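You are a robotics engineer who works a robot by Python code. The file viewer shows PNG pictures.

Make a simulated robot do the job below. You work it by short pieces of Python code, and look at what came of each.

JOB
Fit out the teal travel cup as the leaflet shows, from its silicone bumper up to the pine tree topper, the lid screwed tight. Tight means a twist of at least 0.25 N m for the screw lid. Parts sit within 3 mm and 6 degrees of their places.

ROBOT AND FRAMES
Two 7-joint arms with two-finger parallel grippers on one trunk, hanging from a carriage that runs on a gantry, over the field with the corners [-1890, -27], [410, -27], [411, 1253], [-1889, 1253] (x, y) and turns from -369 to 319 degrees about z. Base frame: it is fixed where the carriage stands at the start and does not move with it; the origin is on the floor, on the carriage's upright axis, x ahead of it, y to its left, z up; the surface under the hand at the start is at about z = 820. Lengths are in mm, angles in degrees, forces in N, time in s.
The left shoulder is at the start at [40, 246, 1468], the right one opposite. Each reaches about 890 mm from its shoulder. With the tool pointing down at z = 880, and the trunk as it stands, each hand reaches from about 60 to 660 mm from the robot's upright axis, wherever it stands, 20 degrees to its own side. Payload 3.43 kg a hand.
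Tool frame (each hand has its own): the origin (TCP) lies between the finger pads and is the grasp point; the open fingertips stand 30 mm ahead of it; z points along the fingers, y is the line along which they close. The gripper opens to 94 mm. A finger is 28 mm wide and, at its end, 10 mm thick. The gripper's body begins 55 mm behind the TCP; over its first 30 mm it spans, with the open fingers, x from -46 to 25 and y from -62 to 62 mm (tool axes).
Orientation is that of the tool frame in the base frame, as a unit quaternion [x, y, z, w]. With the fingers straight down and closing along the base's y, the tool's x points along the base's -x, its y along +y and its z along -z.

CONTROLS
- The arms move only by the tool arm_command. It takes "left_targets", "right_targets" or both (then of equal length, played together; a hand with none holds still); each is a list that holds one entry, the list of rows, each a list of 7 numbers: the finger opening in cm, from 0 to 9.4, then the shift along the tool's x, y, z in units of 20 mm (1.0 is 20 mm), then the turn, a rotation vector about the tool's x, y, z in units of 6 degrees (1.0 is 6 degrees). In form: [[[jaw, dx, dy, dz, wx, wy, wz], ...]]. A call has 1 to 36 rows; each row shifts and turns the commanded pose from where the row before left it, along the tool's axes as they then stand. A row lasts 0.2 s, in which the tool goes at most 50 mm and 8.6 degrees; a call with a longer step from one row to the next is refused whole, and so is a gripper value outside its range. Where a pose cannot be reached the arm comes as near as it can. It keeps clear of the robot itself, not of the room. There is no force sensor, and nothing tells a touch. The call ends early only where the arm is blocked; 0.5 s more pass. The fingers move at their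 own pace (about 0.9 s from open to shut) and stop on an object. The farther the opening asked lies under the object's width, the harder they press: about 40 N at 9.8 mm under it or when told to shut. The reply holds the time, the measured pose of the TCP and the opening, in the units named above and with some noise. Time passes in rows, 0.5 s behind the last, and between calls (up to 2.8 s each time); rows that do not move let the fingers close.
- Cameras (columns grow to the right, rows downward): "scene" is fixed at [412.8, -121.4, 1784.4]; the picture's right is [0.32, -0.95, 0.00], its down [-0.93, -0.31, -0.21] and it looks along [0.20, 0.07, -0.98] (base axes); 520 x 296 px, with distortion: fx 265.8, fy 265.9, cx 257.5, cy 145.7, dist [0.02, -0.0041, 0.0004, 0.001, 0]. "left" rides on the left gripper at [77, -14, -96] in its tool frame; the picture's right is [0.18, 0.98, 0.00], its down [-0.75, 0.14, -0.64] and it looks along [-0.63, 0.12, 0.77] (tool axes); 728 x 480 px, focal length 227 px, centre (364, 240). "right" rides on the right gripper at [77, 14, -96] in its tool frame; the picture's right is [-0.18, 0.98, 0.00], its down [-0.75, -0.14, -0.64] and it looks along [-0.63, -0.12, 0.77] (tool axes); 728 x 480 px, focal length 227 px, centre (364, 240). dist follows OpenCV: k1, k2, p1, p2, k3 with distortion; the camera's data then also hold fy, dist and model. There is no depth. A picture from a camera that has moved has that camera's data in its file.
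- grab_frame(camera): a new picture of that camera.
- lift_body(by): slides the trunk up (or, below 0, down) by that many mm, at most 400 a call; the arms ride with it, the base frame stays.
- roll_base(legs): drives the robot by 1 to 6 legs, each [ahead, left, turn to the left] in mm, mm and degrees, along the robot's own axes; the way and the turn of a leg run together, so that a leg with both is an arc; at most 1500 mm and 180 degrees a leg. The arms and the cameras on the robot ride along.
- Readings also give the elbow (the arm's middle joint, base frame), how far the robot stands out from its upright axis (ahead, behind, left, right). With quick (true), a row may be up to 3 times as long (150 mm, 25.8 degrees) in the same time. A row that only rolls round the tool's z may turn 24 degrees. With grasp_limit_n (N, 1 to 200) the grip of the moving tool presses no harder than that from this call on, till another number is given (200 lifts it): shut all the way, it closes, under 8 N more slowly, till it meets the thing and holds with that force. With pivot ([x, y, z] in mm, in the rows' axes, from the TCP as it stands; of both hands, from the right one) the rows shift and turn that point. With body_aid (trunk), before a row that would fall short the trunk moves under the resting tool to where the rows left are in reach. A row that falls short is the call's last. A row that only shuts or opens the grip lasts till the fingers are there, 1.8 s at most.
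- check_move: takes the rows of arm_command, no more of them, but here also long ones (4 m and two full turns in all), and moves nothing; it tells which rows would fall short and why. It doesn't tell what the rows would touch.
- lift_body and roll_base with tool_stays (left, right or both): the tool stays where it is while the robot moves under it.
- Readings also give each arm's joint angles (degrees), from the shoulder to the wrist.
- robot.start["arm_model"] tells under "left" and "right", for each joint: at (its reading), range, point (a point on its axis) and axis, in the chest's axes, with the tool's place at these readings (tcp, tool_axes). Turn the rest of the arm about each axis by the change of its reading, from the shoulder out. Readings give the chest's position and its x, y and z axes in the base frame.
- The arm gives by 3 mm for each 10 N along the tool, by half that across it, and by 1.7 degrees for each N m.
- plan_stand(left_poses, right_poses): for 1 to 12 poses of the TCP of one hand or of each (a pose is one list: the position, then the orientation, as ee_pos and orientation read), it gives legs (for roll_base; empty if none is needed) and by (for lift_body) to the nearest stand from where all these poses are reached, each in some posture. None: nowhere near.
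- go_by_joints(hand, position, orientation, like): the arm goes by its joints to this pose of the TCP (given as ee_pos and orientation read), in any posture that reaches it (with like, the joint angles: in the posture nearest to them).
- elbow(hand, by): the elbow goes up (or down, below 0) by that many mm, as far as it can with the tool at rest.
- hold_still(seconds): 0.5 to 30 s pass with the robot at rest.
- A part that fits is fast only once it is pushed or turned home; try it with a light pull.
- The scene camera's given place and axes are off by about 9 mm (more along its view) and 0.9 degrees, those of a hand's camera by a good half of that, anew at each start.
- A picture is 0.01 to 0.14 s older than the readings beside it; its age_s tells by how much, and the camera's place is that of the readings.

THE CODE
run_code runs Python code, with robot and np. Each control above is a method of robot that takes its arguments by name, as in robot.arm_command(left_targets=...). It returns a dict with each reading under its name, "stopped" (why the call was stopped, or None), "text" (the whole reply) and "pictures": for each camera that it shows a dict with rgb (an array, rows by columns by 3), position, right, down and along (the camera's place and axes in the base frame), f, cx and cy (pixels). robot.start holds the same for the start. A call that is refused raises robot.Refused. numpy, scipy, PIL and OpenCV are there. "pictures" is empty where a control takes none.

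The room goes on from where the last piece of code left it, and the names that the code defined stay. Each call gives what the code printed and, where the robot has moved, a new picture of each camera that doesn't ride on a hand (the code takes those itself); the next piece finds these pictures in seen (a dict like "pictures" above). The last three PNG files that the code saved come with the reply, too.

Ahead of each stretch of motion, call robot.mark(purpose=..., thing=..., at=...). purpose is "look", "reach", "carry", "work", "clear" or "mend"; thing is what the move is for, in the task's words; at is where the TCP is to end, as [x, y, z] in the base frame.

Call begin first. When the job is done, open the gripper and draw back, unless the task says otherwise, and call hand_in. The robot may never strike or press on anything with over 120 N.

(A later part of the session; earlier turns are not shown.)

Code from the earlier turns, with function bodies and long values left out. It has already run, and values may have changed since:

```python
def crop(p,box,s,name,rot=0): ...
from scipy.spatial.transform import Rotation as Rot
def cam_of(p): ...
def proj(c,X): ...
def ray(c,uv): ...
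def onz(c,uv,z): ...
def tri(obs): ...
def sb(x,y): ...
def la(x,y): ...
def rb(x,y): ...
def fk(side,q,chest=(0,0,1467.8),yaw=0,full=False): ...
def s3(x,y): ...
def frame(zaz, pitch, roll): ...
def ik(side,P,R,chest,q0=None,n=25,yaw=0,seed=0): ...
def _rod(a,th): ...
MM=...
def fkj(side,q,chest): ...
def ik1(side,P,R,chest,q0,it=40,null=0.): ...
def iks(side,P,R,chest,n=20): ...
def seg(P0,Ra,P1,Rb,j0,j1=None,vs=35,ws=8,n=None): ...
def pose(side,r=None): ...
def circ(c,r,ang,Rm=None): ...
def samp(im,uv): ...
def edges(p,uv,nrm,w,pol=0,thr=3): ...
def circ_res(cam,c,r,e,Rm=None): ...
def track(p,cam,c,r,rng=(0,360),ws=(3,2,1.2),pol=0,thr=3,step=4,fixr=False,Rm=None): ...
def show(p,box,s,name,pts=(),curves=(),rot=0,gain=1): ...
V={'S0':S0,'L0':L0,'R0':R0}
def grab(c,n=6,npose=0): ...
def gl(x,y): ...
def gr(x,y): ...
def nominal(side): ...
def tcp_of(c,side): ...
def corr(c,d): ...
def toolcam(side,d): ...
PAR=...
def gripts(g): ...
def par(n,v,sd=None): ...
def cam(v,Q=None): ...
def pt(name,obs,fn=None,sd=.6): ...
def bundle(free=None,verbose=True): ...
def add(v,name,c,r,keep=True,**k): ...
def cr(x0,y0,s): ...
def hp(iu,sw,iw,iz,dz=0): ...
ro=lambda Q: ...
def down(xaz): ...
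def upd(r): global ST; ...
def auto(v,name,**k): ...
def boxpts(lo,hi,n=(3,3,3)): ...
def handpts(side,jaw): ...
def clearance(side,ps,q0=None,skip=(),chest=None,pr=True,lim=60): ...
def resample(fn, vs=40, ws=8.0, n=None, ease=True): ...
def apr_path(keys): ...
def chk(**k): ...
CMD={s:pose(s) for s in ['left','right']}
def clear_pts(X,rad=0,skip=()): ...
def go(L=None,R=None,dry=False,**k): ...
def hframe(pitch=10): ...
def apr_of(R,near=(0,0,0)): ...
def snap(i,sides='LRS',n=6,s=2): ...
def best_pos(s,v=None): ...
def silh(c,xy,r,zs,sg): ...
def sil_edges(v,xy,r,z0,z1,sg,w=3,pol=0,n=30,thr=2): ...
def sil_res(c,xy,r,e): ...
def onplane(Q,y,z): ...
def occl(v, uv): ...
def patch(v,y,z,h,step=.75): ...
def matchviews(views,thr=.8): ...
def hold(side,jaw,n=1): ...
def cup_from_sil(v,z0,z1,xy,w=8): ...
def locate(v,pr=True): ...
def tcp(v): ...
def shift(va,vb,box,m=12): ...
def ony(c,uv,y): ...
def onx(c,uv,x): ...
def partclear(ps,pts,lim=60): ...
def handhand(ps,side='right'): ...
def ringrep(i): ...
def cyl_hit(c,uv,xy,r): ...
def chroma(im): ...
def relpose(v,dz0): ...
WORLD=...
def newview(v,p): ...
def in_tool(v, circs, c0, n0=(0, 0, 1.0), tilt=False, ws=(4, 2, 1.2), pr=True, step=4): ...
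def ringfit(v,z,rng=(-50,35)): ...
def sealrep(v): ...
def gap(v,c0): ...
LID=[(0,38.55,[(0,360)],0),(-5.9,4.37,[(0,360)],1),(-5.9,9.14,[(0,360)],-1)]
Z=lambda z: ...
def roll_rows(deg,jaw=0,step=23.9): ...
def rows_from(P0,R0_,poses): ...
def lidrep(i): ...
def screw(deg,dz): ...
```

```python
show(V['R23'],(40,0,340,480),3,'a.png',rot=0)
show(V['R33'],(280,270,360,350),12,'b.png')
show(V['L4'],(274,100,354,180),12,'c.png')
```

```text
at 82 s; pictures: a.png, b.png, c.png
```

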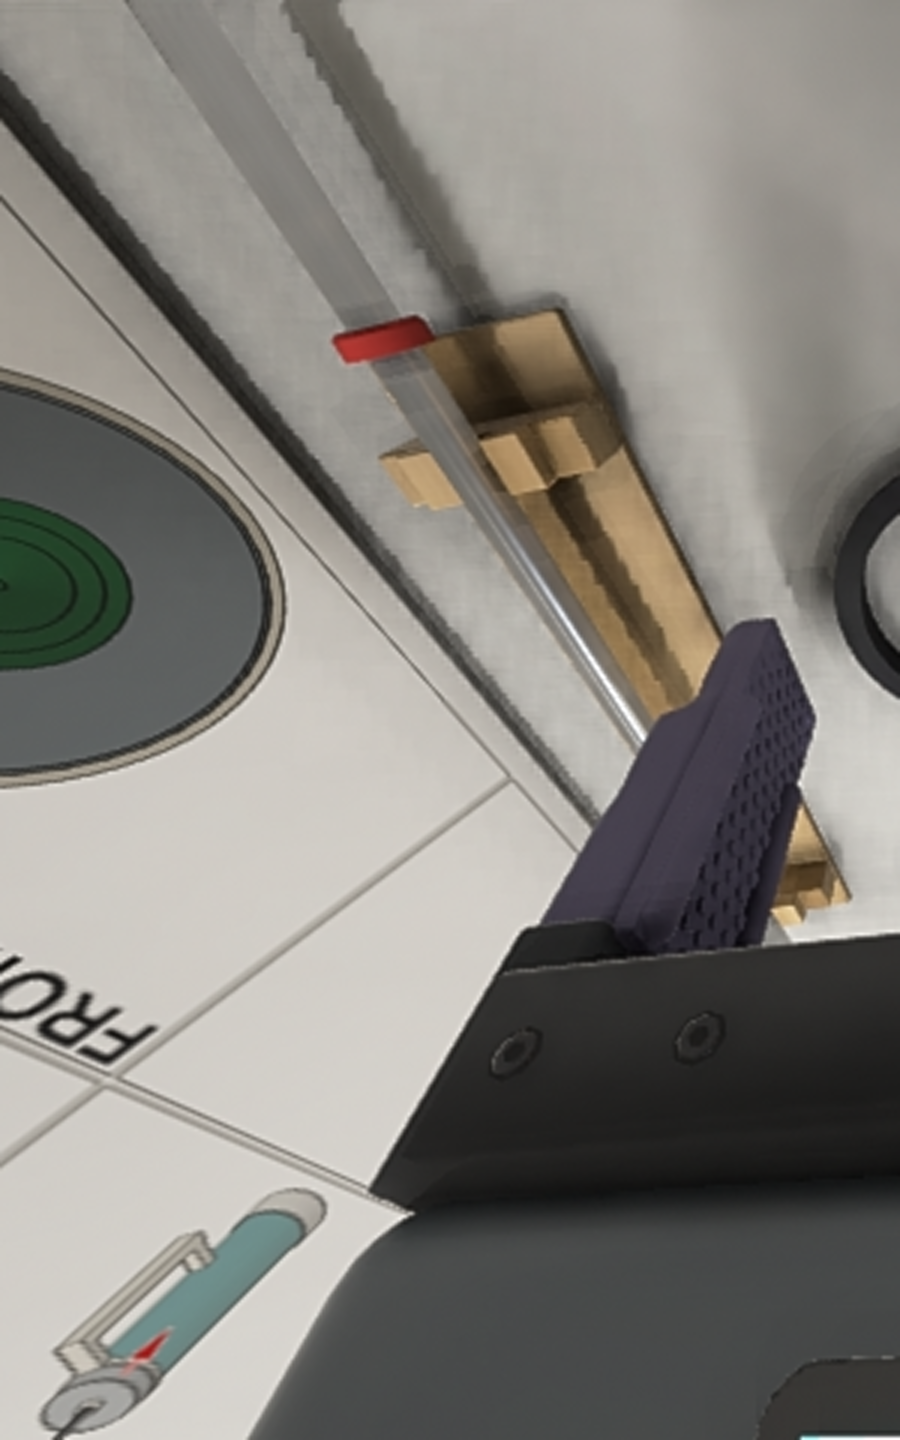

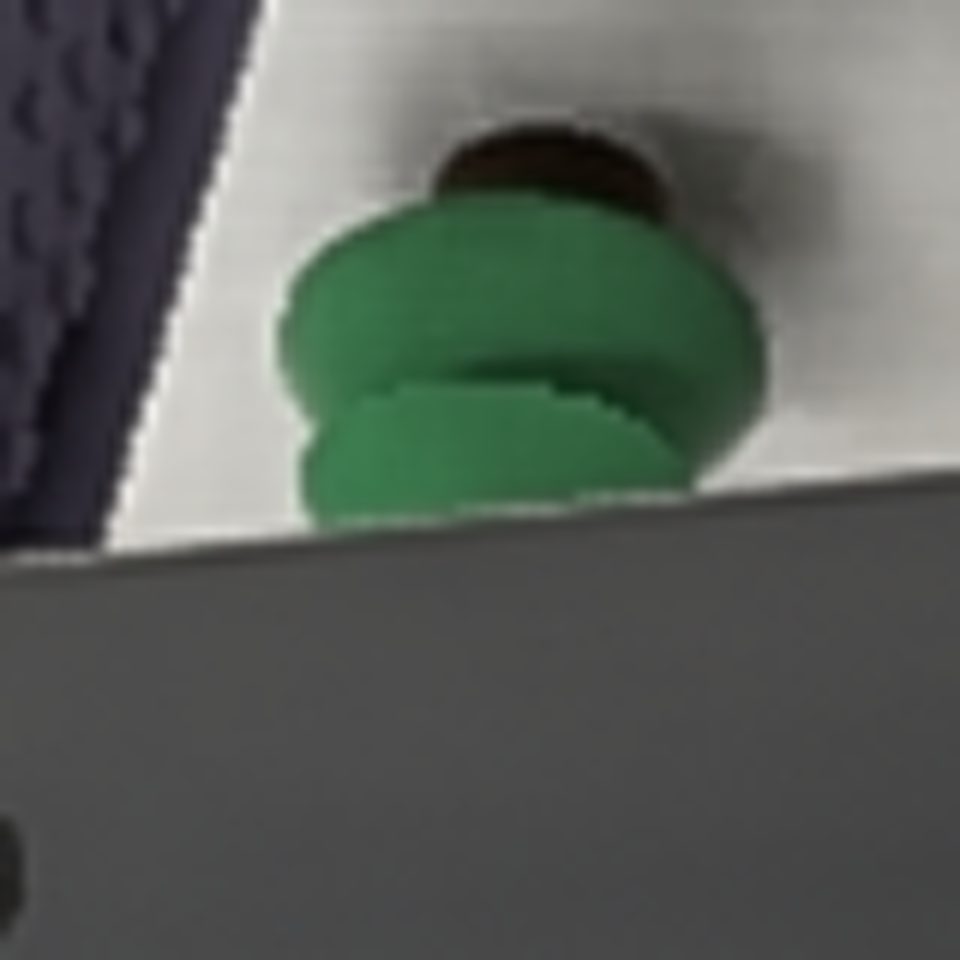

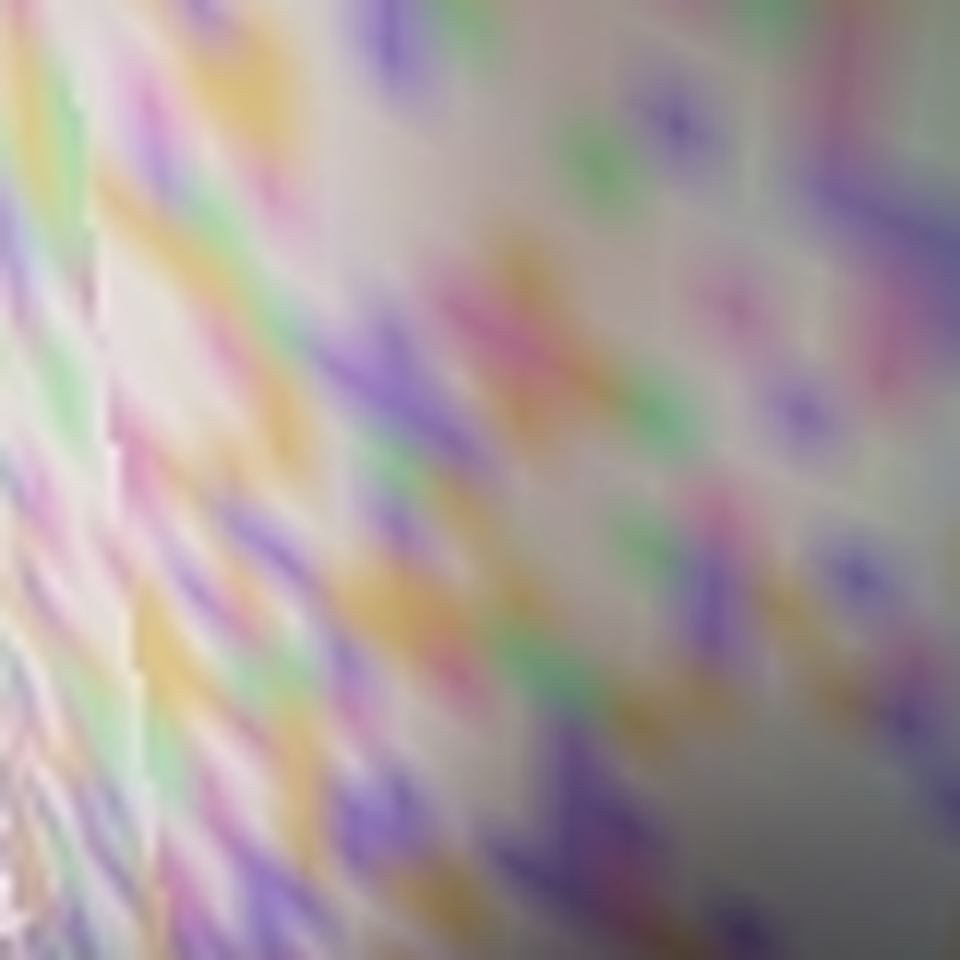

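```python
show(V['R1'],(300,170,600,400),4,'a.png',rot=0)
show(V['R13'],(55,180,125,245),14,'b.png')
show(V['R26'],(425,280,505,360),12,'c.png')
```

```text
at 82 s; pictures: a.png, b.png, c.png
```

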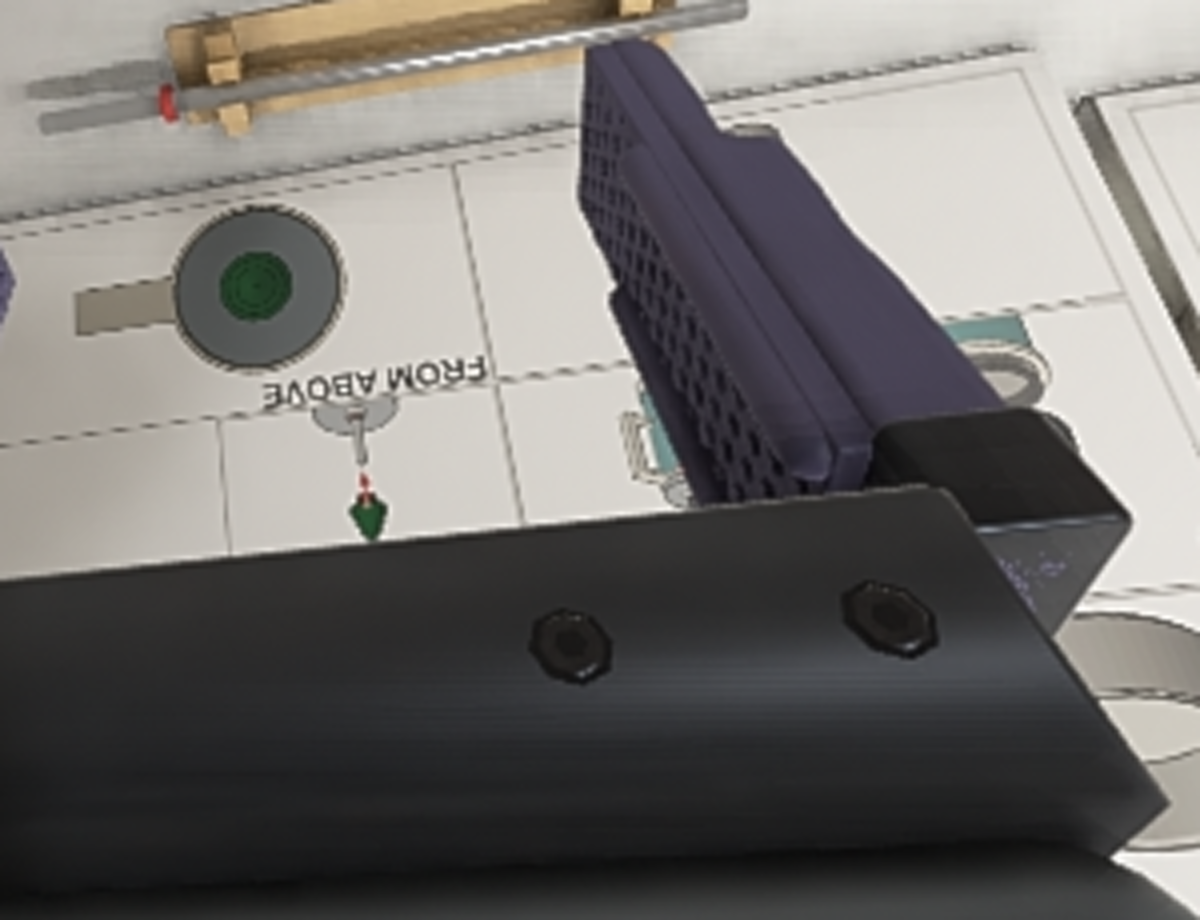

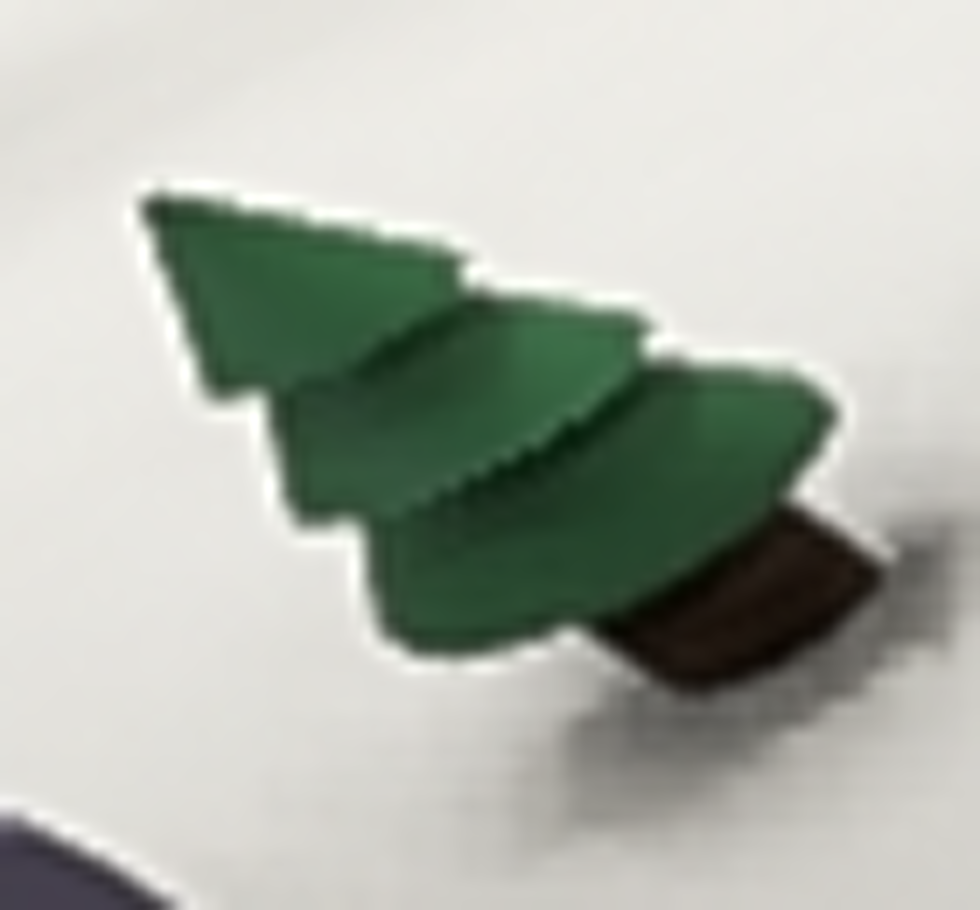

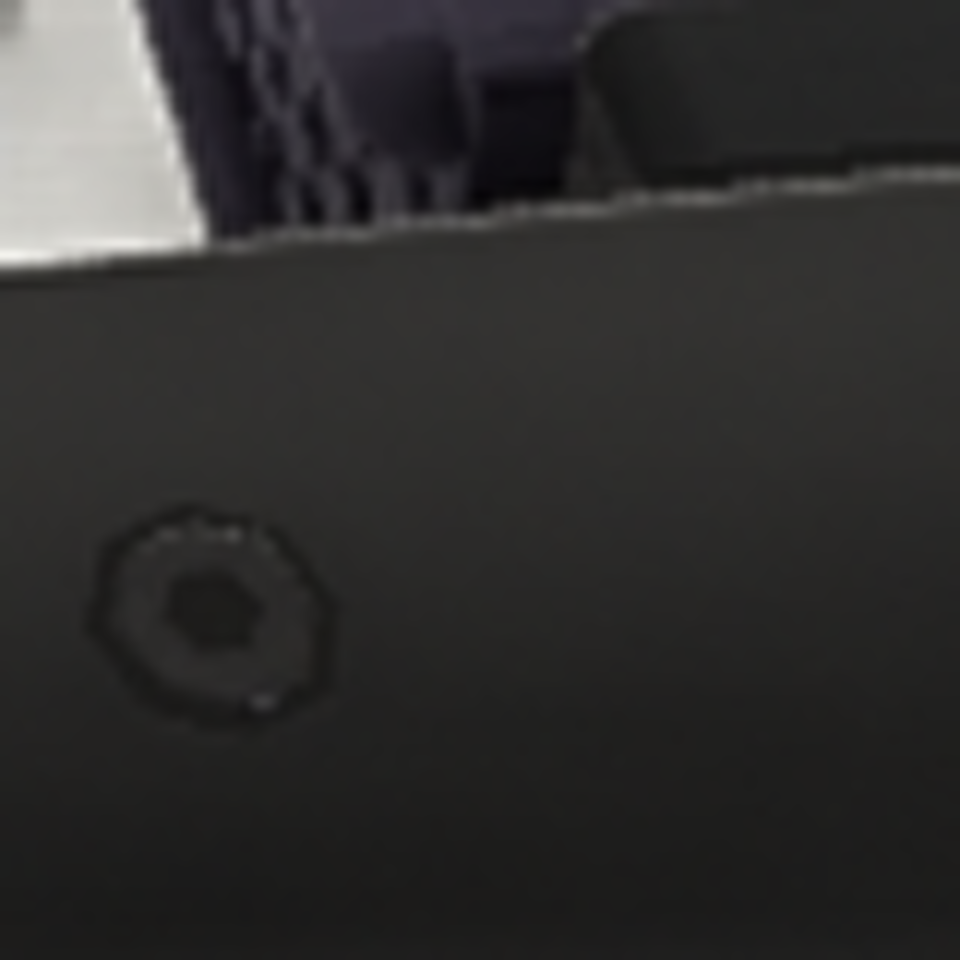

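```python
def line_edges(v,A,B,r,ss,w=2.5,pol=0,thr=2):
    c=cam(v) if isinstance(v,str) else v[1]; img=V[v] if isinstance(v,str) else V[v[0]]
    A=np.array(A,float);B=np.array(B,float); d=(B-A)/np.linalg.norm(B-A); n=np.cross(d,A-c['t']); n/=np.linalg.norm(n); out=[]
    X=A+np.outer(ss,d)
    for sg in (1,-1):
        u=proj(c,X+sg*r*n); t=proj(c,X+sg*r*n+d*.1)-u; t/=np.linalg.norm(t,axis=1)[:,None]; nn=np.stack([t[:,1],-t[:,0]],1)
        nn*=np.sign(((proj(c,X+sg*(r+.1)*n)-u)*nn).sum(1))[:,None]
        e,ok=edges(img,u,nn,w,pol,thr); out.append(e[ok])
    return out
def line_dist(c,A,B,e):
    d=(B-A)/np.linalg.norm(B-A); rr=ray(c,e); m=np.cross(d,rr); m/=np.linalg.norm(m,axis=1)[:,None]
    return m@(A-c['t'])
A,B=PAR['p_strawR'],PAR['p_strawL']
for v in ['R23','R24','R26','R13']:
    E=line_edges(v,A,B,4,np.arange(6,42,1.5),w=3,pol=1); ds=[np.median(line_dist(cam(v),A,B,e)) for e in E]; print(v,ds,abs(ds[0]-ds[1]),[len(e) for e in E])
show(V['R26'],(60,0,260,200),6,'a.png',pts=line_edges('R26',A,B,4,np.arange(6,42,1.5),w=3,pol=1),curves=[proj(cam('R26'),circ(PAR['p_collar']+[0,dy,0],6.5,np.arange(0,361,10),Rot.from_euler('x',90,degrees=True).as_matrix())) for dy in (-1.5,1.5)]+[proj(cam('R26'),circ(A,4,np.arange(0,361,10),Rot.from_euler('x',90,degrees=True).as_matrix()))])
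T0=np.array([612.6,74.3,819.15]); TIERS=[(0,8),(11,16.5),(21,13),(31,9.3),(47.5,.3)]
for v,nm in [('R13','b.png'),('R33','c.png')]:
    u=proj(cam(v),T0+[0,0,22])[0].astype(int)
    show(V[v],(u[0]-38,u[1]-38,u[0]+38,u[1]+38),12,nm,curves=[proj(cam(v),circ(T0+[0,0,h],r,np.arange(0,361,10))) for h,r in TIERS])
```

```text
R23 [np.float64(-3.8950600240902817), np.float64(3.900253438948999)] 7.795313463039281 [21, 21]
R24 [np.float64(-3.9809039404251254), np.float64(3.788128925977368)] 7.769032866402494 [21, 21]
R26 [np.float64(-3.7262913429877145), np.float64(4.141531121220435)] 7.86782246420815 [24, 24]
numpy/_core/fromnumeric.py:3860: RuntimeWarning: Mean of empty slice.
  return _methods._mean(a, axis=axis, dtype=dtype,
numpy/_core/_methods.py:144: RuntimeWarning: invalid value encountered in scalar divide
  ret = ret.dtype.type(ret / rcount)
R13 [np.float64(nan), np.float64(2.625272288925749)] nan [0, 2]
at 82 s; pictures: a.png, b.png, c.png
```

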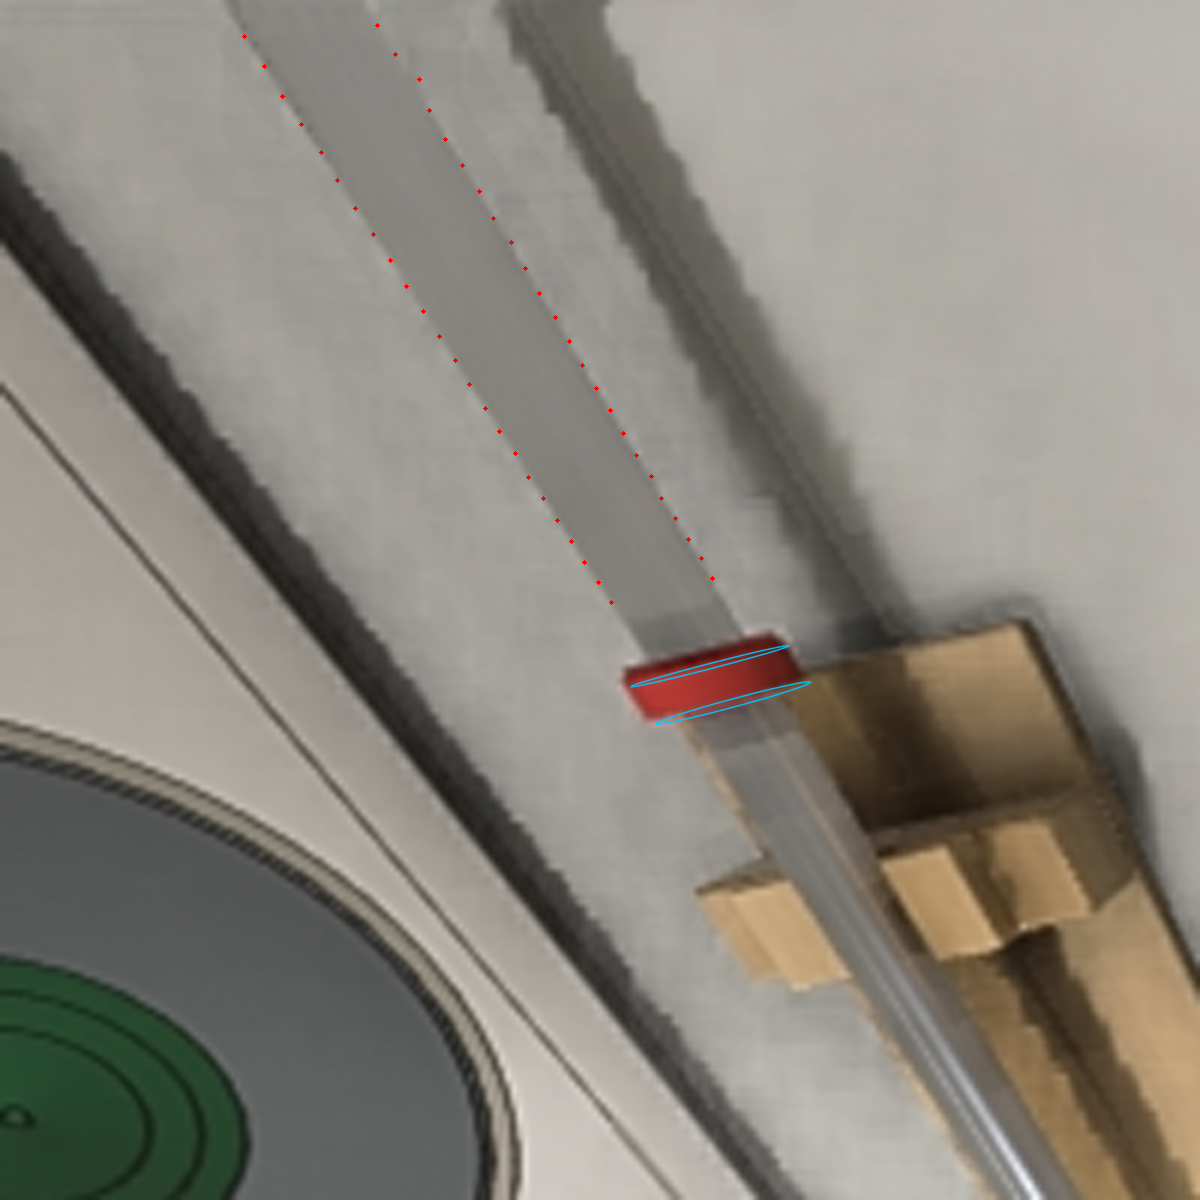

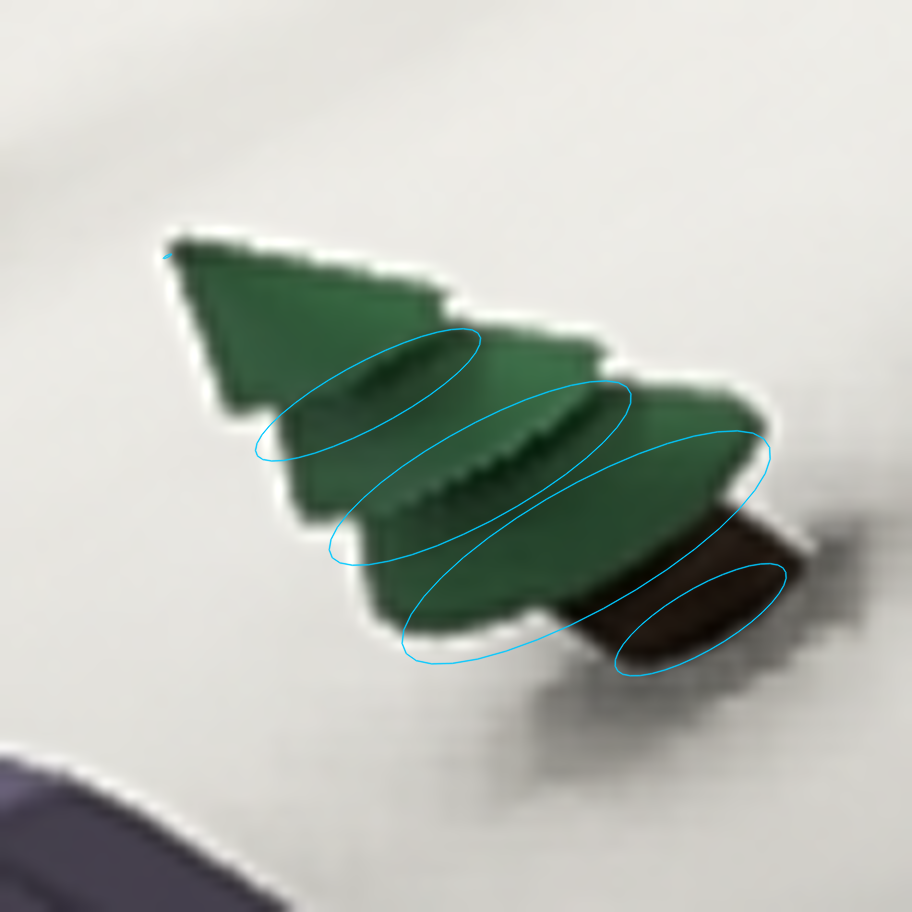

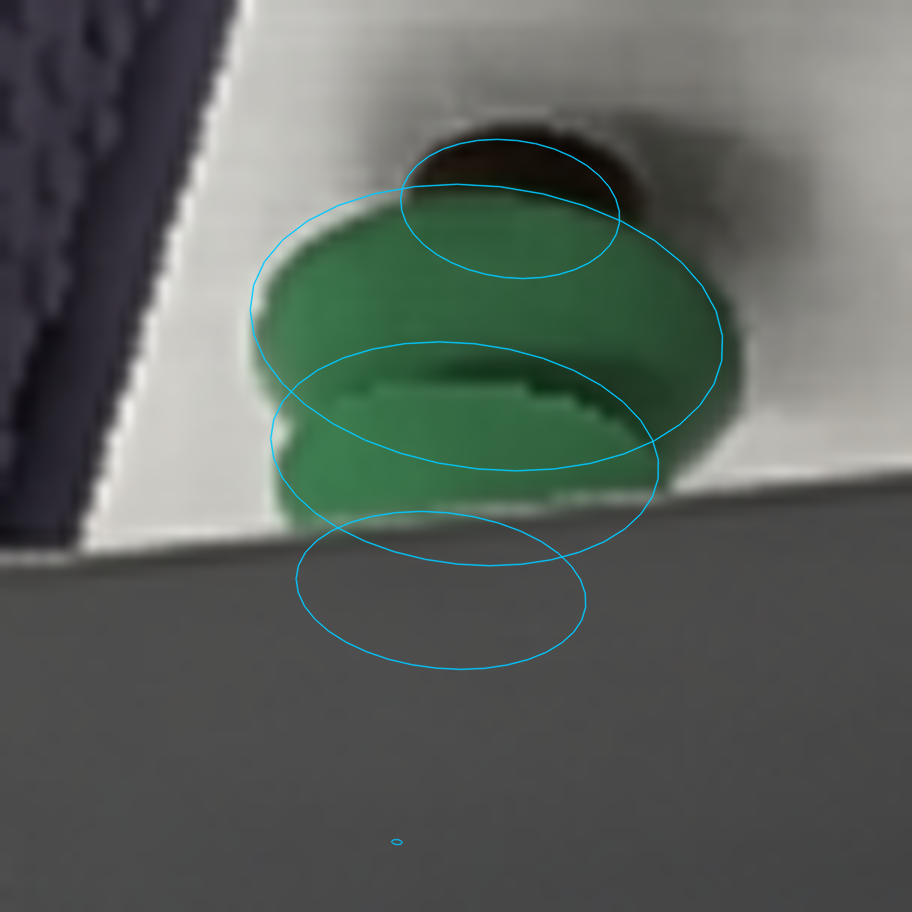

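```python
WORLD.pop('lid',None); WORLD['neck']=(493.7,-44.8,38.6,1034); WORLD['grom']=(493.7,-44.8,9.2,1040)
GS=np.array([780.6,-174,839.8]); GT=np.array([0,0,22.])
def at(Pw,Rm,pt): return np.array(Pw,float)-Rm@np.array(pt,float)
def rkeys(a,az):
    Rg=frame(90,90-a,0); Ri=frame(az,a,180)
    return {'grasp':(at(GS,Rg,GT),Rg),'lift':(at(GS+[-30,0,90],Rg,GT),Rg),'hover':(at([493.5,-45,1280],Ri,GT),Ri),'in':(at([493.5,-45,1066],Ri,GT),Ri)}
def bestik(side,P,Rm,chest,n=10):
    o=iks(side,P,Rm,chest,n); res=[]
    for m,q,pts in o:
        q2,e,pts=ik1(side,P,Rm,chest,q,null=3)
        if e<1: rg=MM[side]['rg']; res.append((np.min(np.minimum(q2-rg[:,0],rg[:,1]-q2)),q2,pts))
    res.sort(key=lambda a:-a[0]); return res
import time; t0=time.time()
for ch in [(260,177,1468),(330,177,1468),(260,177,1330),(300,177,1380),(220,177,1280),(300,130,1400),(330,230,1350)]:
    print(ch)
    for a in (45,):
        K=rkeys(a,60)
        for k,(P,Rm) in K.items():
            o=bestik('right',P,Rm,ch,8)
            print('  ',a,k,[(round(m),q.round().astype(int).tolist(),'elb',pts[3].round().astype(int).tolist(),'j5y',int(pts[4][1])) for m,q,pts in o[:1]])
print(time.time()-t0)
```

```text
(260, 177, 1468)
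   45 grasp []
   45 lift [(14, [71, 46, -133, 56, -4, 54, -139], 'elb', [529, -299, 1365], 'j5y', -322)]
   45 hover []
   45 in [(5, [-46, 28, 27, 139, -72, -13, 27], 'elb', [109, -239, 1244], 'j5y', -235)]
(330, 177, 1468)
   45 grasp [(15, [54, 38, -132, 38, 13, 57, -131], 'elb', [583, -262, 1285], 'j5y', -323)]
   45 lift [(17, [66, 59, -119, 72, -22, 44, -155], 'elb', [546, -344, 1373], 'j5y', -328)]
   45 hover []
   45 in [(1, [-58, 16, 35, 143, -75, -10, 15], 'elb', [110, -180, 1278], 'j5y', -231)]
(260, 177, 1330)
   45 grasp [(14, [78, 47, -133, 58, -10, 56, -139], 'elb', [537, -302, 1256], 'j5y', -320)]
   45 lift [(13, [79, 62, -108, 75, -48, 45, -159], 'elb', [480, -355, 1286], 'j5y', -326)]
   45 hover []
   45 in []
(300, 177, 1380)
   45 grasp [(15, [70, 48, -132, 58, -6, 53, -141], 'elb', [563, -305, 1279], 'j5y', -322)]
   45 lift [(9, [68, 65, -101, 78, -45, 41, -163], 'elb', [497, -362, 1309], 'j5y', -331)]
   45 hover []
   45 in []
(220, 177, 1280)
   45 grasp [(11, [84, 45, -136, 55, -11, 61, -135], 'elb', [512, -292, 1230], 'j5y', -316)]
   45 lift [(17, [91, 58, -118, 71, -47, 51, -155], 'elb', [465, -340, 1269], 'j5y', -319)]
   45 hover []
   45 in []
(300, 130, 1400)
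   45 grasp [(23, [64, 46, -119, 59, -18, 47, -149], 'elb', [563, -341, 1276], 'j5y', -327)]
   45 lift [(9, [55, 61, -85, 79, -49, 33, -163], 'elb', [497, -399, 1295], 'j5y', -341)]
   45 hover []
   45 in []
(330, 230, 1350)
   45 grasp [(6, [66, 57, -113, 60, -36, 53, -166], 'elb', [555, -286, 1256], 'j5y', -314)]
   45 lift []
   45 hover []
   45 in []
7.399513006210327
at 82 s; pictures: none, as the robot has not moved
```

```python
t0=time.time()
def fmt(o): return [(round(m),q.round().astype(int).tolist(),'elb',pts[3].round().astype(int).tolist(),'j5y',int(pts[4][1])) for m,q,pts in o[:1]]
for ch in [(139,177,1468),(200,177,1468),(139,280,1468),(220,280,1468),(40,200,1468)]:
    print(ch)
    for a in (25,45):
      for az in (50,80,110):
        K=rkeys(a,az)
        print('  ',a,az,*[fmt(bestik('right',*K[k],ch,8)) for k in ('hover','in')])
print(time.time()-t0)
```

```text
(139, 177, 1468)
   25 50 [] [(21, [38, 83, -102, 123, 21, 6, 47], 'elb', [220, -401, 1406], 'j5y', -240)]
   25 80 [(14, [-11, 60, 23, 130, -70, 30, 51], 'elb', [176, -368, 1305], 'j5y', -279)] [(34, [64, 78, -113, 110, -6, 33, 40], 'elb', [262, -395, 1413], 'j5y', -273)]
   25 110 [(30, [106, 77, -115, 114, -49, 60, 35], 'elb', [285, -392, 1485], 'j5y', -250)] [(13, [87, 59, -134, 95, -19, 57, 26], 'elb', [370, -349, 1435], 'j5y', -248)]
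   45 50 [] [(15, [-24, 33, 14, 129, -68, -23, 41], 'elb', [91, -261, 1201], 'j5y', -224)]
   45 80 [(9, [10, 79, 2, 135, -67, 24, 65], 'elb', [221, -402, 1410], 'j5y', -227)] [(24, [75, 78, -113, 120, -26, 12, 44], 'elb', [269, -395, 1431], 'j5y', -235)]
   45 110 [(22, [114, 74, -112, 121, -62, 45, 38], 'elb', [296, -386, 1507], 'j5y', -205)] [(18, [93, 62, -129, 107, -36, 33, 26], 'elb', [358, -358, 1458], 'j5y', -210)]
(200, 177, 1468)
   25 50 [] [(17, [-40, 14, 28, 126, -67, 0, 15], 'elb', [51, -168, 1203], 'j5y', -246)]
   25 80 [(4, [-28, 54, 41, 140, -72, 33, 51], 'elb', [176, -356, 1296], 'j5y', -276)] [(29, [-29, 57, 2, 115, -54, 24, 17], 'elb', [178, -355, 1294], 'j5y', -283)]
   25 110 [(19, [102, 86, -109, 125, -53, 56, 35], 'elb', [291, -406, 1469], 'j5y', -253)] [(16, [84, 67, -131, 105, -27, 50, 20], 'elb', [388, -373, 1431], 'j5y', -252)]
   45 50 [] [(8, [-37, 26, 22, 136, -69, -22, 35], 'elb', [84, -230, 1212], 'j5y', -222)]
   45 80 [] [(18, [-24, 56, 5, 126, -66, 0, 29], 'elb', [193, -352, 1284], 'j5y', -246)]
   45 110 [(11, [111, 83, -106, 133, -64, 43, 41], 'elb', [307, -402, 1485], 'j5y', -209)] [(19, [91, 71, -128, 117, -39, 26, 23], 'elb', [375, -381, 1450], 'j5y', -216)]
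(139, 280, 1468)
   25 50 [(8, [-32, 43, 55, 136, -72, 19, 58], 'elb', [72, -216, 1263], 'j5y', -224)] [(30, [-29, 92, -35, 114, 22, 22, 53], 'elb', [197, -305, 1448], 'j5y', -221)]
   25 80 [(24, [78, 103, -88, 120, -39, 52, 47], 'elb', [136, -303, 1478], 'j5y', -251)] [(35, [65, 84, -112, 100, -12, 49, 35], 'elb', [233, -300, 1429], 'j5y', -254)]
   25 110 [(19, [-47, 106, 33, 101, -64, 73, 10], 'elb', [278, -287, 1524], 'j5y', -220)] [(14, [67, 63, -101, 76, -70, 62, -15], 'elb', [343, -254, 1390], 'j5y', -224)]
   45 50 [(5, [-33, 62, 56, 139, -77, 14, 75], 'elb', [122, -278, 1346], 'j5y', -186)] [(20, [-36, 106, -24, 124, 11, 4, 61], 'elb', [250, -295, 1517], 'j5y', -197)]
   45 80 [(20, [90, 98, -84, 124, -63, 37, 48], 'elb', [163, -306, 1471], 'j5y', -207)] [(33, [76, 87, -112, 111, -33, 26, 33], 'elb', [223, -303, 1445], 'j5y', -217)]
   45 110 [(31, [-22, 114, 11, 112, -53, 59, 23], 'elb', [260, -274, 1588], 'j5y', -180)] [(17, [95, 69, -130, 97, -48, 42, 9], 'elb', [322, -275, 1460], 'j5y', -192)]
(220, 280, 1468)
   25 50 [] [(24, [28, 96, -104, 120, 30, 25, 45], 'elb', [251, -306, 1469], 'j5y', -218)]
   25 80 [(14, [69, 117, -86, 130, -35, 55, 43], 'elb', [143, -282, 1515], 'j5y', -247)] [(35, [57, 93, -111, 109, -11, 47, 28], 'elb', [265, -306, 1451], 'j5y', -256)]
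   25 110 [(23, [6, 103, -21, 116, -61, 70, 12], 'elb', [283, -299, 1534], 'j5y', -225)] [(17, [85, 74, -130, 95, -46, 60, -1], 'elb', [372, -286, 1437], 'j5y', -231)]
   45 50 [] [(14, [-51, 120, -36, 130, 40, 2, 56], 'elb', [395, -268, 1546], 'j5y', -200)]
   45 80 [(7, [79, 114, -76, 137, -58, 41, 47], 'elb', [156, -289, 1495], 'j5y', -202)] [(23, [68, 97, -110, 121, -31, 23, 28], 'elb', [242, -306, 1464], 'j5y', -221)]
   45 110 [(15, [21, 103, -22, 125, -69, 53, 19], 'elb', [264, -299, 1537], 'j5y', -184)] [(19, [93, 82, -128, 110, -53, 34, 5], 'elb', [331, -298, 1453], 'j5y', -201)]
(40, 200, 1468)
   25 50 [(14, [-4, 47, 22, 130, -68, 0, 65], 'elb', [94, -303, 1245], 'j5y', -246)] [(34, [48, 76, -98, 110, 11, 10, 57], 'elb', [159, -368, 1391], 'j5y', -235)]
   25 80 [(32, [48, 81, -52, 112, -40, 41, 55], 'elb', [149, -377, 1432], 'j5y', -267)] [(34, [69, 68, -113, 93, -6, 42, 47], 'elb', [221, -349, 1402], 'j5y', -264)]
   25 110 [(19, [112, 60, -128, 92, -41, 72, 34], 'elb', [263, -328, 1521], 'j5y', -235)] [(11, [68, 44, -98, 58, -73, 63, -12], 'elb', [325, -259, 1365], 'j5y', -223)]
   45 50 [(13, [23, 69, -7, 130, -71, 0, 85], 'elb', [158, -361, 1364], 'j5y', -202)] [(28, [24, 73, -53, 116, -28, -7, 60], 'elb', [147, -363, 1364], 'j5y', -209)]
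   45 80 [(29, [101, 77, -99, 115, -53, 31, 60], 'elb', [186, -369, 1484], 'j5y', -219)] [(33, [81, 68, -114, 102, -28, 23, 46], 'elb', [231, -349, 1431], 'j5y', -223)]
   45 110 [(24, [118, 58, -123, 98, -59, 55, 29], 'elb', [265, -321, 1546], 'j5y', -189)] [(12, [95, 49, -135, 86, -31, 48, 27], 'elb', [319, -288, 1468], 'j5y', -195)]
10.185470342636108
at 82 s; pictures: none, as the robot has not moved
```

```python
def manifold(side,P,Rm,chest,q,step=5,n=70):
    rg=MM[side]['rg']; q,e,pts=ik1(side,P,Rm,chest,q)
    if e>1: return []
    out=[(q,pts)]
    for sg in (1,-1):
        qq=q.copy(); prev=None; br=[]
        for k in range(n):
            J=fkj(side,qq,chest)[2]; v=np.linalg.svd(J)[2][-1]
            v=v*(sg*np.sign(v[2]) if prev is None else np.sign(v@prev)); prev=v
            q2=qq+step*v
            if (q2<rg[:,0]).any() or (q2>rg[:,1]).any(): break
            qq,e,pp=ik1(side,P,Rm,chest,q2,it=4)
            if e>1: break
            br.append((qq,pp))
        out=out+br if sg==1 else br[::-1]+out
    return out
def mrep(side,P,Rm,chest,q=None):
    if q is None:
        o=bestik(side,P,Rm,chest,8)
        if not o: return 'none'
        q=o[0][1]
    M=manifold(side,P,Rm,chest,q); rg=MM[side]['rg']
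    if not M: return 'lost'
    mg=[np.min(np.minimum(a-rg[:,0],rg[:,1]-a)) for a,_ in M]; k=int(np.argmax(mg))
    return f"n{len(M)} m{mg[k]:.0f} q{M[k][0].round().astype(int).tolist()} elbY {min(p[3][1] for _,p in M):.0f}..{max(p[3][1] for _,p in M):.0f} j5y {min(p[4][1] for _,p in M):.0f}"
t0=time.time()
for ch in [(310,177,1468),(340,177,1468),(370,210,1468),(400,240,1468)]:
    print(ch)
    for a in (35,45):
        Rg=frame(90,90-a,0)
        for nm,d in [('grasp',[0,0,0]),('up40',[0,0,40]),('up90',[0,20,90])]:
            print('  ',a,nm,mrep('right',at(GS+d,Rg,GT),Rg,ch))
print(time.time()-t0)
```

```text
(310, 177, 1468)
   35 grasp n17 m22 q[59, 40, -125, 47, -14, 45, -148] elbY -266..-256 j5y -301
   35 up40 n17 m21 q[66, 46, -126, 58, -18, 41, -149] elbY -296..-282 j5y -300
   35 up90 n20 m22 q[73, 52, -124, 71, -25, 35, -150] elbY -323..-303 j5y -290
   45 grasp n28 m26 q[51, 35, -121, 30, -5, 62, -144] elbY -242..-169 j5y -327
   45 up40 n21 m24 q[59, 44, -122, 47, -12, 55, -148] elbY -283..-269 j5y -338
   45 up90 n20 m23 q[68, 51, -123, 64, -17, 48, -149] elbY -315..-299 j5y -316
(340, 177, 1468)
   35 grasp n17 m21 q[60, 45, -124, 55, -15, 40, -151] elbY -291..-275 j5y -303
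   35 up40 n18 m21 q[66, 50, -126, 66, -18, 37, -151] elbY -318..-298 j5y -303
   35 up90 n21 m22 q[74, 56, -125, 78, -24, 31, -150] elbY -340..-320 j5y -296
   45 grasp n23 m25 q[53, 42, -122, 43, -6, 55, -147] elbY -274..-250 j5y -344
   45 up40 n19 m23 q[60, 48, -123, 56, -10, 51, -149] elbY -306..-292 j5y -335
   45 up90 n19 m22 q[69, 55, -125, 71, -16, 44, -149] elbY -334..-318 j5y -316
(370, 210, 1468)
   35 grasp n78 m23 q[24, 8, 66, 43, -60, -92, 91] elbY -264..-51 j5y -355
   35 up40 n16 m18 q[66, 55, -127, 68, -18, 38, -154] elbY -303..-288 j5y -300
   35 up90 n19 m18 q[74, 61, -127, 80, -24, 32, -154] elbY -325..-309 j5y -291
   45 grasp n22 m23 q[52, 46, -124, 45, -2, 56, -147] elbY -261..-238 j5y -341
   45 up40 n21 m15 q[40, 45, -68, 35, -69, 37, 157] elbY -275..-171 j5y -349
   45 up90 n17 m19 q[69, 59, -126, 72, -16, 46, -153] elbY -318..-305 j5y -311
(400, 240, 1468)
   35 grasp n79 m19 q[23, 9, 72, 43, -63, -96, 89] elbY -255..-33 j5y -354
   35 up40 n16 m12 q[23, 52, -41, 54, -72, 12, 160] elbY -278..-231 j5y -348
   35 up90 n17 m15 q[76, 65, -132, 82, -22, 34, -156] elbY -308..-296 j5y -286
   45 grasp n10 m14 q[43, 36, -93, 16, -59, 60, 158] elbY -219..-146 j5y -311
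   45 up40 n23 m16 q[38, 49, -69, 38, -68, 39, 156] elbY -262..-156 j5y -350
   45 up90 n16 m16 q[71, 63, -131, 74, -13, 48, -154] elbY -301..-290 j5y -308
6.156497955322266
at 82 s; pictures: none, as the robot has not moved
```

```python
t0=time.time()
A_=43; PT=52; TT=np.array([-5.,0,23.5])   # topper rim centre in the left tool frame
for ch in [(90,270,1468),(140,270,1468),(110,310,1468)]:
    print(ch)
    for az in (75,90):
        K=rkeys(A_,az)
        for k in ('hover','in'): print('  R',az,k,mrep('right',*K[k],ch))
    for az in (-25,-45):
        u=np.array([np.cos(np.radians(az)),np.sin(np.radians(az)),0])
        Rw=frame(az,38,0); Rp=frame(az,PT,0)
        print('  L',az,'wait',mrep('left',at(np.array([493.5,-45,1062])-85*u,Rw,TT),Rw,ch))
        print('  L',az,'top',mrep('left',at([493.5,-45,1115],Rp,TT),Rp,ch))
for az in (-45,-60):
    Rp=frame(az,PT,0); print('L pick',az,mrep('left',at([612.6,74.3,832.5],Rp,TT),Rp,(139,177,1468)))
print(time.time()-t0)
```

```text
(90, 270, 1468)
  R 75 hover n59 m24 q[128, 93, -122, 120, -59, 34, 54] elbY -316..-180 j5y -222
  R 75 in n44 m39 q[15, 78, -40, 105, -44, 23, 33] elbY -307..-237 j5y -245
  R 90 hover n38 m32 q[-25, 101, 21, 112, -52, 48, 42] elbY -310..-178 j5y -227
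  R 90 in n36 m41 q[74, 75, -106, 97, -41, 36, 26] elbY -296..-260 j5y -240
  L -25 wait n40 m9 q[50, -14, -110, 88, 10, -83, -97] elbY 360..404 j5y 89
  L -25 top none
  L -45 wait n37 m24 q[38, 1, -96, 98, 15, -62, -133] elbY 367..492 j5y 157
  L -45 top n36 m5 q[45, -18, -71, 76, -45, -66, -99] elbY 358..385 j5y 79
(140, 270, 1468)
  R 75 hover n54 m16 q[127, 102, -117, 128, -67, 33, 53] elbY -315..-186 j5y -221
  R 75 in n52 m32 q[-23, 74, -1, 112, -49, 19, 29] elbY -314..-235 j5y -245
  R 90 hover n60 m23 q[35, 96, -34, 121, -61, 45, 40] elbY -316..-180 j5y -223
  R 90 in n40 m39 q[50, 82, -81, 105, -45, 31, 23] elbY -307..-268 j5y -241
  L -25 wait n41 m6 q[50, -17, -114, 91, 4, -89, -86] elbY 359..387 j5y 90
  L -25 top none
  L -45 wait n38 m22 q[33, -1, -101, 100, 35, -65, -149] elbY 361..481 j5y 149
  L -45 top n36 m6 q[31, -17, -71, 86, -21, -77, -126] elbY 357..390 j5y 76
(110, 310, 1468)
  R 75 hover n58 m26 q[72, 98, -69, 118, -58, 39, 48] elbY -276..-143 j5y -216
  R 75 in n47 m41 q[1, 82, -29, 103, -42, 28, 30] elbY -272..-215 j5y -239
  R 90 hover n46 m33 q[-2, 105, -6, 111, -51, 52, 37] elbY -274..-140 j5y -223
  R 90 in n37 m39 q[74, 79, -105, 96, -45, 39, 20] elbY -263..-233 j5y -236
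  L -25 wait n18 m1 q[46, -22, -111, 80, 15, -82, -101] elbY 397..405 j5y 126
  L -25 top none
  L -45 wait n33 m17 q[37, -6, -98, 92, 18, -63, -134] elbY 406..490 j5y 167
  L -45 top none
L pick -45 n33 m31 q[36, 8, -87, 62, -9, -28, -123] elbY 363..437 j5y 207
L pick -60 n31 m31 q[40, 8, -88, 58, -18, -16, -131] elbY 372..439 j5y 230
9.233866214752197
at 82 s; pictures: none, as the robot has not moved
```

```python
ch=(100,262,1468)
for az in (-55,-65,-75):
    Rp=frame(az,PT,0); print('  L',az,'top',mrep('left',at([493.5,-45,1115],Rp,TT),Rp,ch)); print('  L',az,'top-low',mrep('left',at([493.5,-45,1085],Rp,TT),Rp,ch))
for az in (70,80):
    K=rkeys(A_,az)
    for k in ('hover','in'): print('  R',az,k,mrep('right',*K[k],ch))
print(apr_of(CMD['right'][1]), CMD['right'][1][:,0], np.degrees(np.arctan2(CMD['right'][1][1,0],CMD['right'][1][0,0])))
# where the cup stands now, from the last view of the lid in the right hand
for v in ['R42','R43','R44']:
    x,E=in_tool(v,LID,(0,0,19.)); P,Rt=tcp(v); print('   lid top centre',P+Rt@x[:3])
```

```text
L -55 top n39 m9 q[57, -14, -80, 79, -54, -50, -85] elbY 352..396 j5y 94
  L -55 top-low n37 m10 q[51, -13, -79, 77, -46, -52, -96] elbY 352..401 j5y 95
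  L -65 top n39 m11 q[63, -12, -84, 79, -52, -38, -89] elbY 356..407 j5y 110
  L -65 top-low n37 m11 q[57, -12, -83, 77, -48, -40, -98] elbY 353..410 j5y 111
  L -75 top n36 m12 q[67, -11, -87, 78, -50, -27, -95] elbY 353..413 j5y 123
  L -75 top-low n37 m12 q[62, -11, -86, 75, -48, -29, -102] elbY 354..414 j5y 123
  R 70 hover n19 m19 q[-31, 80, 41, 125, -64, 28, 58] elbY -324..-300 j5y -222
  R 70 in n48 m35 q[-9, 73, -13, 109, -48, 16, 34] elbY -318..-230 j5y -244
  R 80 hover n61 m24 q[105, 91, -101, 120, -60, 37, 50] elbY -324..-185 j5y -225
  R 80 in n43 m39 q[27, 79, -54, 105, -44, 25, 31] elbY -314..-251 j5y -246
(np.float64(90.0), np.float64(89.99999774112726), np.float64(-93.00000000000001)) [-1.   -0.05 -0.  ] -176.99999999999997
R42 in tool [-0.41 -0.39 20.17 -0.    0.  ] res 0.22 [89, 90, 90]
   lid top centre [ 493.05  -44.67 1032.76]
R43 in tool [-0.79 -0.34 19.68  0.    0.  ] res 0.21 [86, 90, 90]
   lid top centre [ 492.91  -45.16 1032.51]
R44 in tool [-1.55 -0.2  19.08  0.    0.  ] res 0.25 [89, 90, 90]
   lid top centre [ 493.09  -44.91 1032.56]
at 82 s; pictures: none, as the robot has not moved
```

```python
WORLD['neck']=(493.3,-44.9,38.6,1033); WORLD['grom']=(493.3,-44.9,9.2,1039)
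AZT=-55; Rtp=frame(AZT,PT,0); TREE=np.array([612.9,74.6,832.5])
Ppre=at(TREE+[0,0,52],Rtp,TT)
RG=frame(90,90-A_,0); Proll=at(GS+[-180,0,62],RG,GT); print(Ppre,Proll)
P0=CMD['right'][0]; L0=CMD['left'][0]; ub=-np.array([np.cos(np.radians(-85)),np.sin(np.radians(-85)),0])
Ra1=seg(P0,CMD['right'][1],P0,CMD['right'][1],90,n=1)+[(P0+[0,0,h],frame(90,90,ro),90) for h,ro in [(7,-93),(20,-97),(33,-104),(42,-112),(46,-118)]]
La1=hold('left',94,2)+[(L0+ub*d+[0,0,h],CMD['left'][1],94) for d,h in [(12,0),(38,1),(66,3),(82,6)]]
fR=apr_path([(0,*Ra1[-1][0],90,90,-118,90),(.22,535,-75,1092,90,88,-171,75),(.44,578,-115,1045,90,80,-224,60),(.72,598,-160,972,90,63,-292,45),(1,*Proll,90,90-A_,-360,36)])
sub=lambda fn,a,b:(lambda s:fn(a+(b-a)*s))
Rb1=resample(sub(fR,0,.42),ws=8.4); Rc1=resample(sub(fR,.42,1),ws=8.4)
fL=apr_path([(0,*La1[-1][0],-85,15,0,94),(.4,520,75,915,-74,30,0,75),(.75,575,90,918,-62,45,0,60),(1,*Ppre,AZT,PT,0,56)])
Lb1=resample(fL,n=len(Rb1))
print(len(Ra1),len(Rb1),len(Rc1))
qs=clearance('right',Ra1[1:]+Rb1+Rc1,skip=('cup',),lim=80); print([ (q.round().astype(int).tolist(),round(e,1),el.round().astype(int).tolist()) for q,e,el in qs[::6]+qs[-1:]])
for (P,Rm,j),(q,e,el) in list(zip(Ra1[1:]+Rb1+Rc1,qs))[::5]: print(mrep('right',P,Rm,(139,177,1468),q))
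clearance('left',La1[2:],lim=30); qs=clearance('left',Lb1,lim=70); print(qs[-1])
def hh(Ls,Rs):
    m=[np.linalg.norm((handpts('left',a[2])@a[1].T+a[0])[:,None]-(handpts('right',b[2])@b[1].T+b[0])[None],axis=2).min() for a,b in zip(Ls,Rs)]
    print('hand-hand',round(min(m),1),'@',int(np.argmin(m))); return min(m)
hh(La1+Lb1,Ra1+Rb1)
go(L=La1+Lb1,R=Ra1+Rb1,dry=True)
```

```text
[606.86  83.22 906.1 ] [ 600.6  -189.    917.89]
6 14 19
right hand-neck 8@0; hand-grom 23@12; arm-wall 26@24; hand-stub 40@0; wrist-wall 52@37; hand-bar 62@7; hand-table 67@37
[([78, 49, -104, 120, -74, -18, 156], np.float64(0.0), [415, -307, 1409]), ([89, 50, -110, 123, -73, -12, 122], np.float64(0.0), [419, -309, 1453]), ([89, 53, -111, 115, -69, -8, 64], np.float64(0.0), [406, -322, 1454]), ([80, 57, -106, 103, -62, -4, 5], np.float64(0.0), [386, -335, 1424]), ([70, 59, -100, 90, -53, 6, -53], np.float64(0.0), [367, -342, 1393]), ([62, 56, -99, 74, -45, 23, -110], np.float64(0.0), [365, -334, 1363]), ([62, 50, -114, 58, -27, 46, -154], np.float64(0.0), [385, -310, 1345]), ([63, 49, -117, 57, -22, 48, -155], np.float64(0.0), [387, -308, 1344])]
n19 m14 q[83, 48, -111, 121, -70, -17, 157] elbY -310..-237 j5y -57
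n17 m19 q[99, 46, -123, 125, -65, -10, 133] elbY -314..-248 j5y -54
n19 m22 q[100, 48, -125, 119, -62, -6, 86] elbY -323..-260 j5y -85
n23 m25 q[93, 53, -120, 110, -59, -4, 34] elbY -334..-284 j5y -138
n27 m30 q[85, 56, -115, 101, -54, 0, -8] elbY -340..-301 j5y -192
n33 m36 q[75, 58, -111, 88, -46, 12, -59] elbY -342..-301 j5y -265
n36 m41 q[64, 56, -103, 75, -43, 24, -109] elbY -334..-283 j5y -320
n23 m28 q[66, 51, -119, 62, -23, 44, -142] elbY -315..-301 j5y -319
left hand-stub -13@0; hand-bar 2@0; hand-cup 4@0; hand-neck 8@0
left hand-tree 13@13; hand-cup 29@0; hand-neck 31@0; hand-stub 32@0; hand-table 43@0; hand-bar 43@0; wrist-table 57@0; hand-grom 61@0
(array([  46.85,   12.8 ,  -94.79,   72.29,  -17.76,  -24.99, -115.24]), np.float64(0.0032322937100405227), array([ 423.38,  468.04, 1235.45]))
hand-hand 25.8 @ 0
CHECK: every row is in reach
at 82 s; pictures: scene
```

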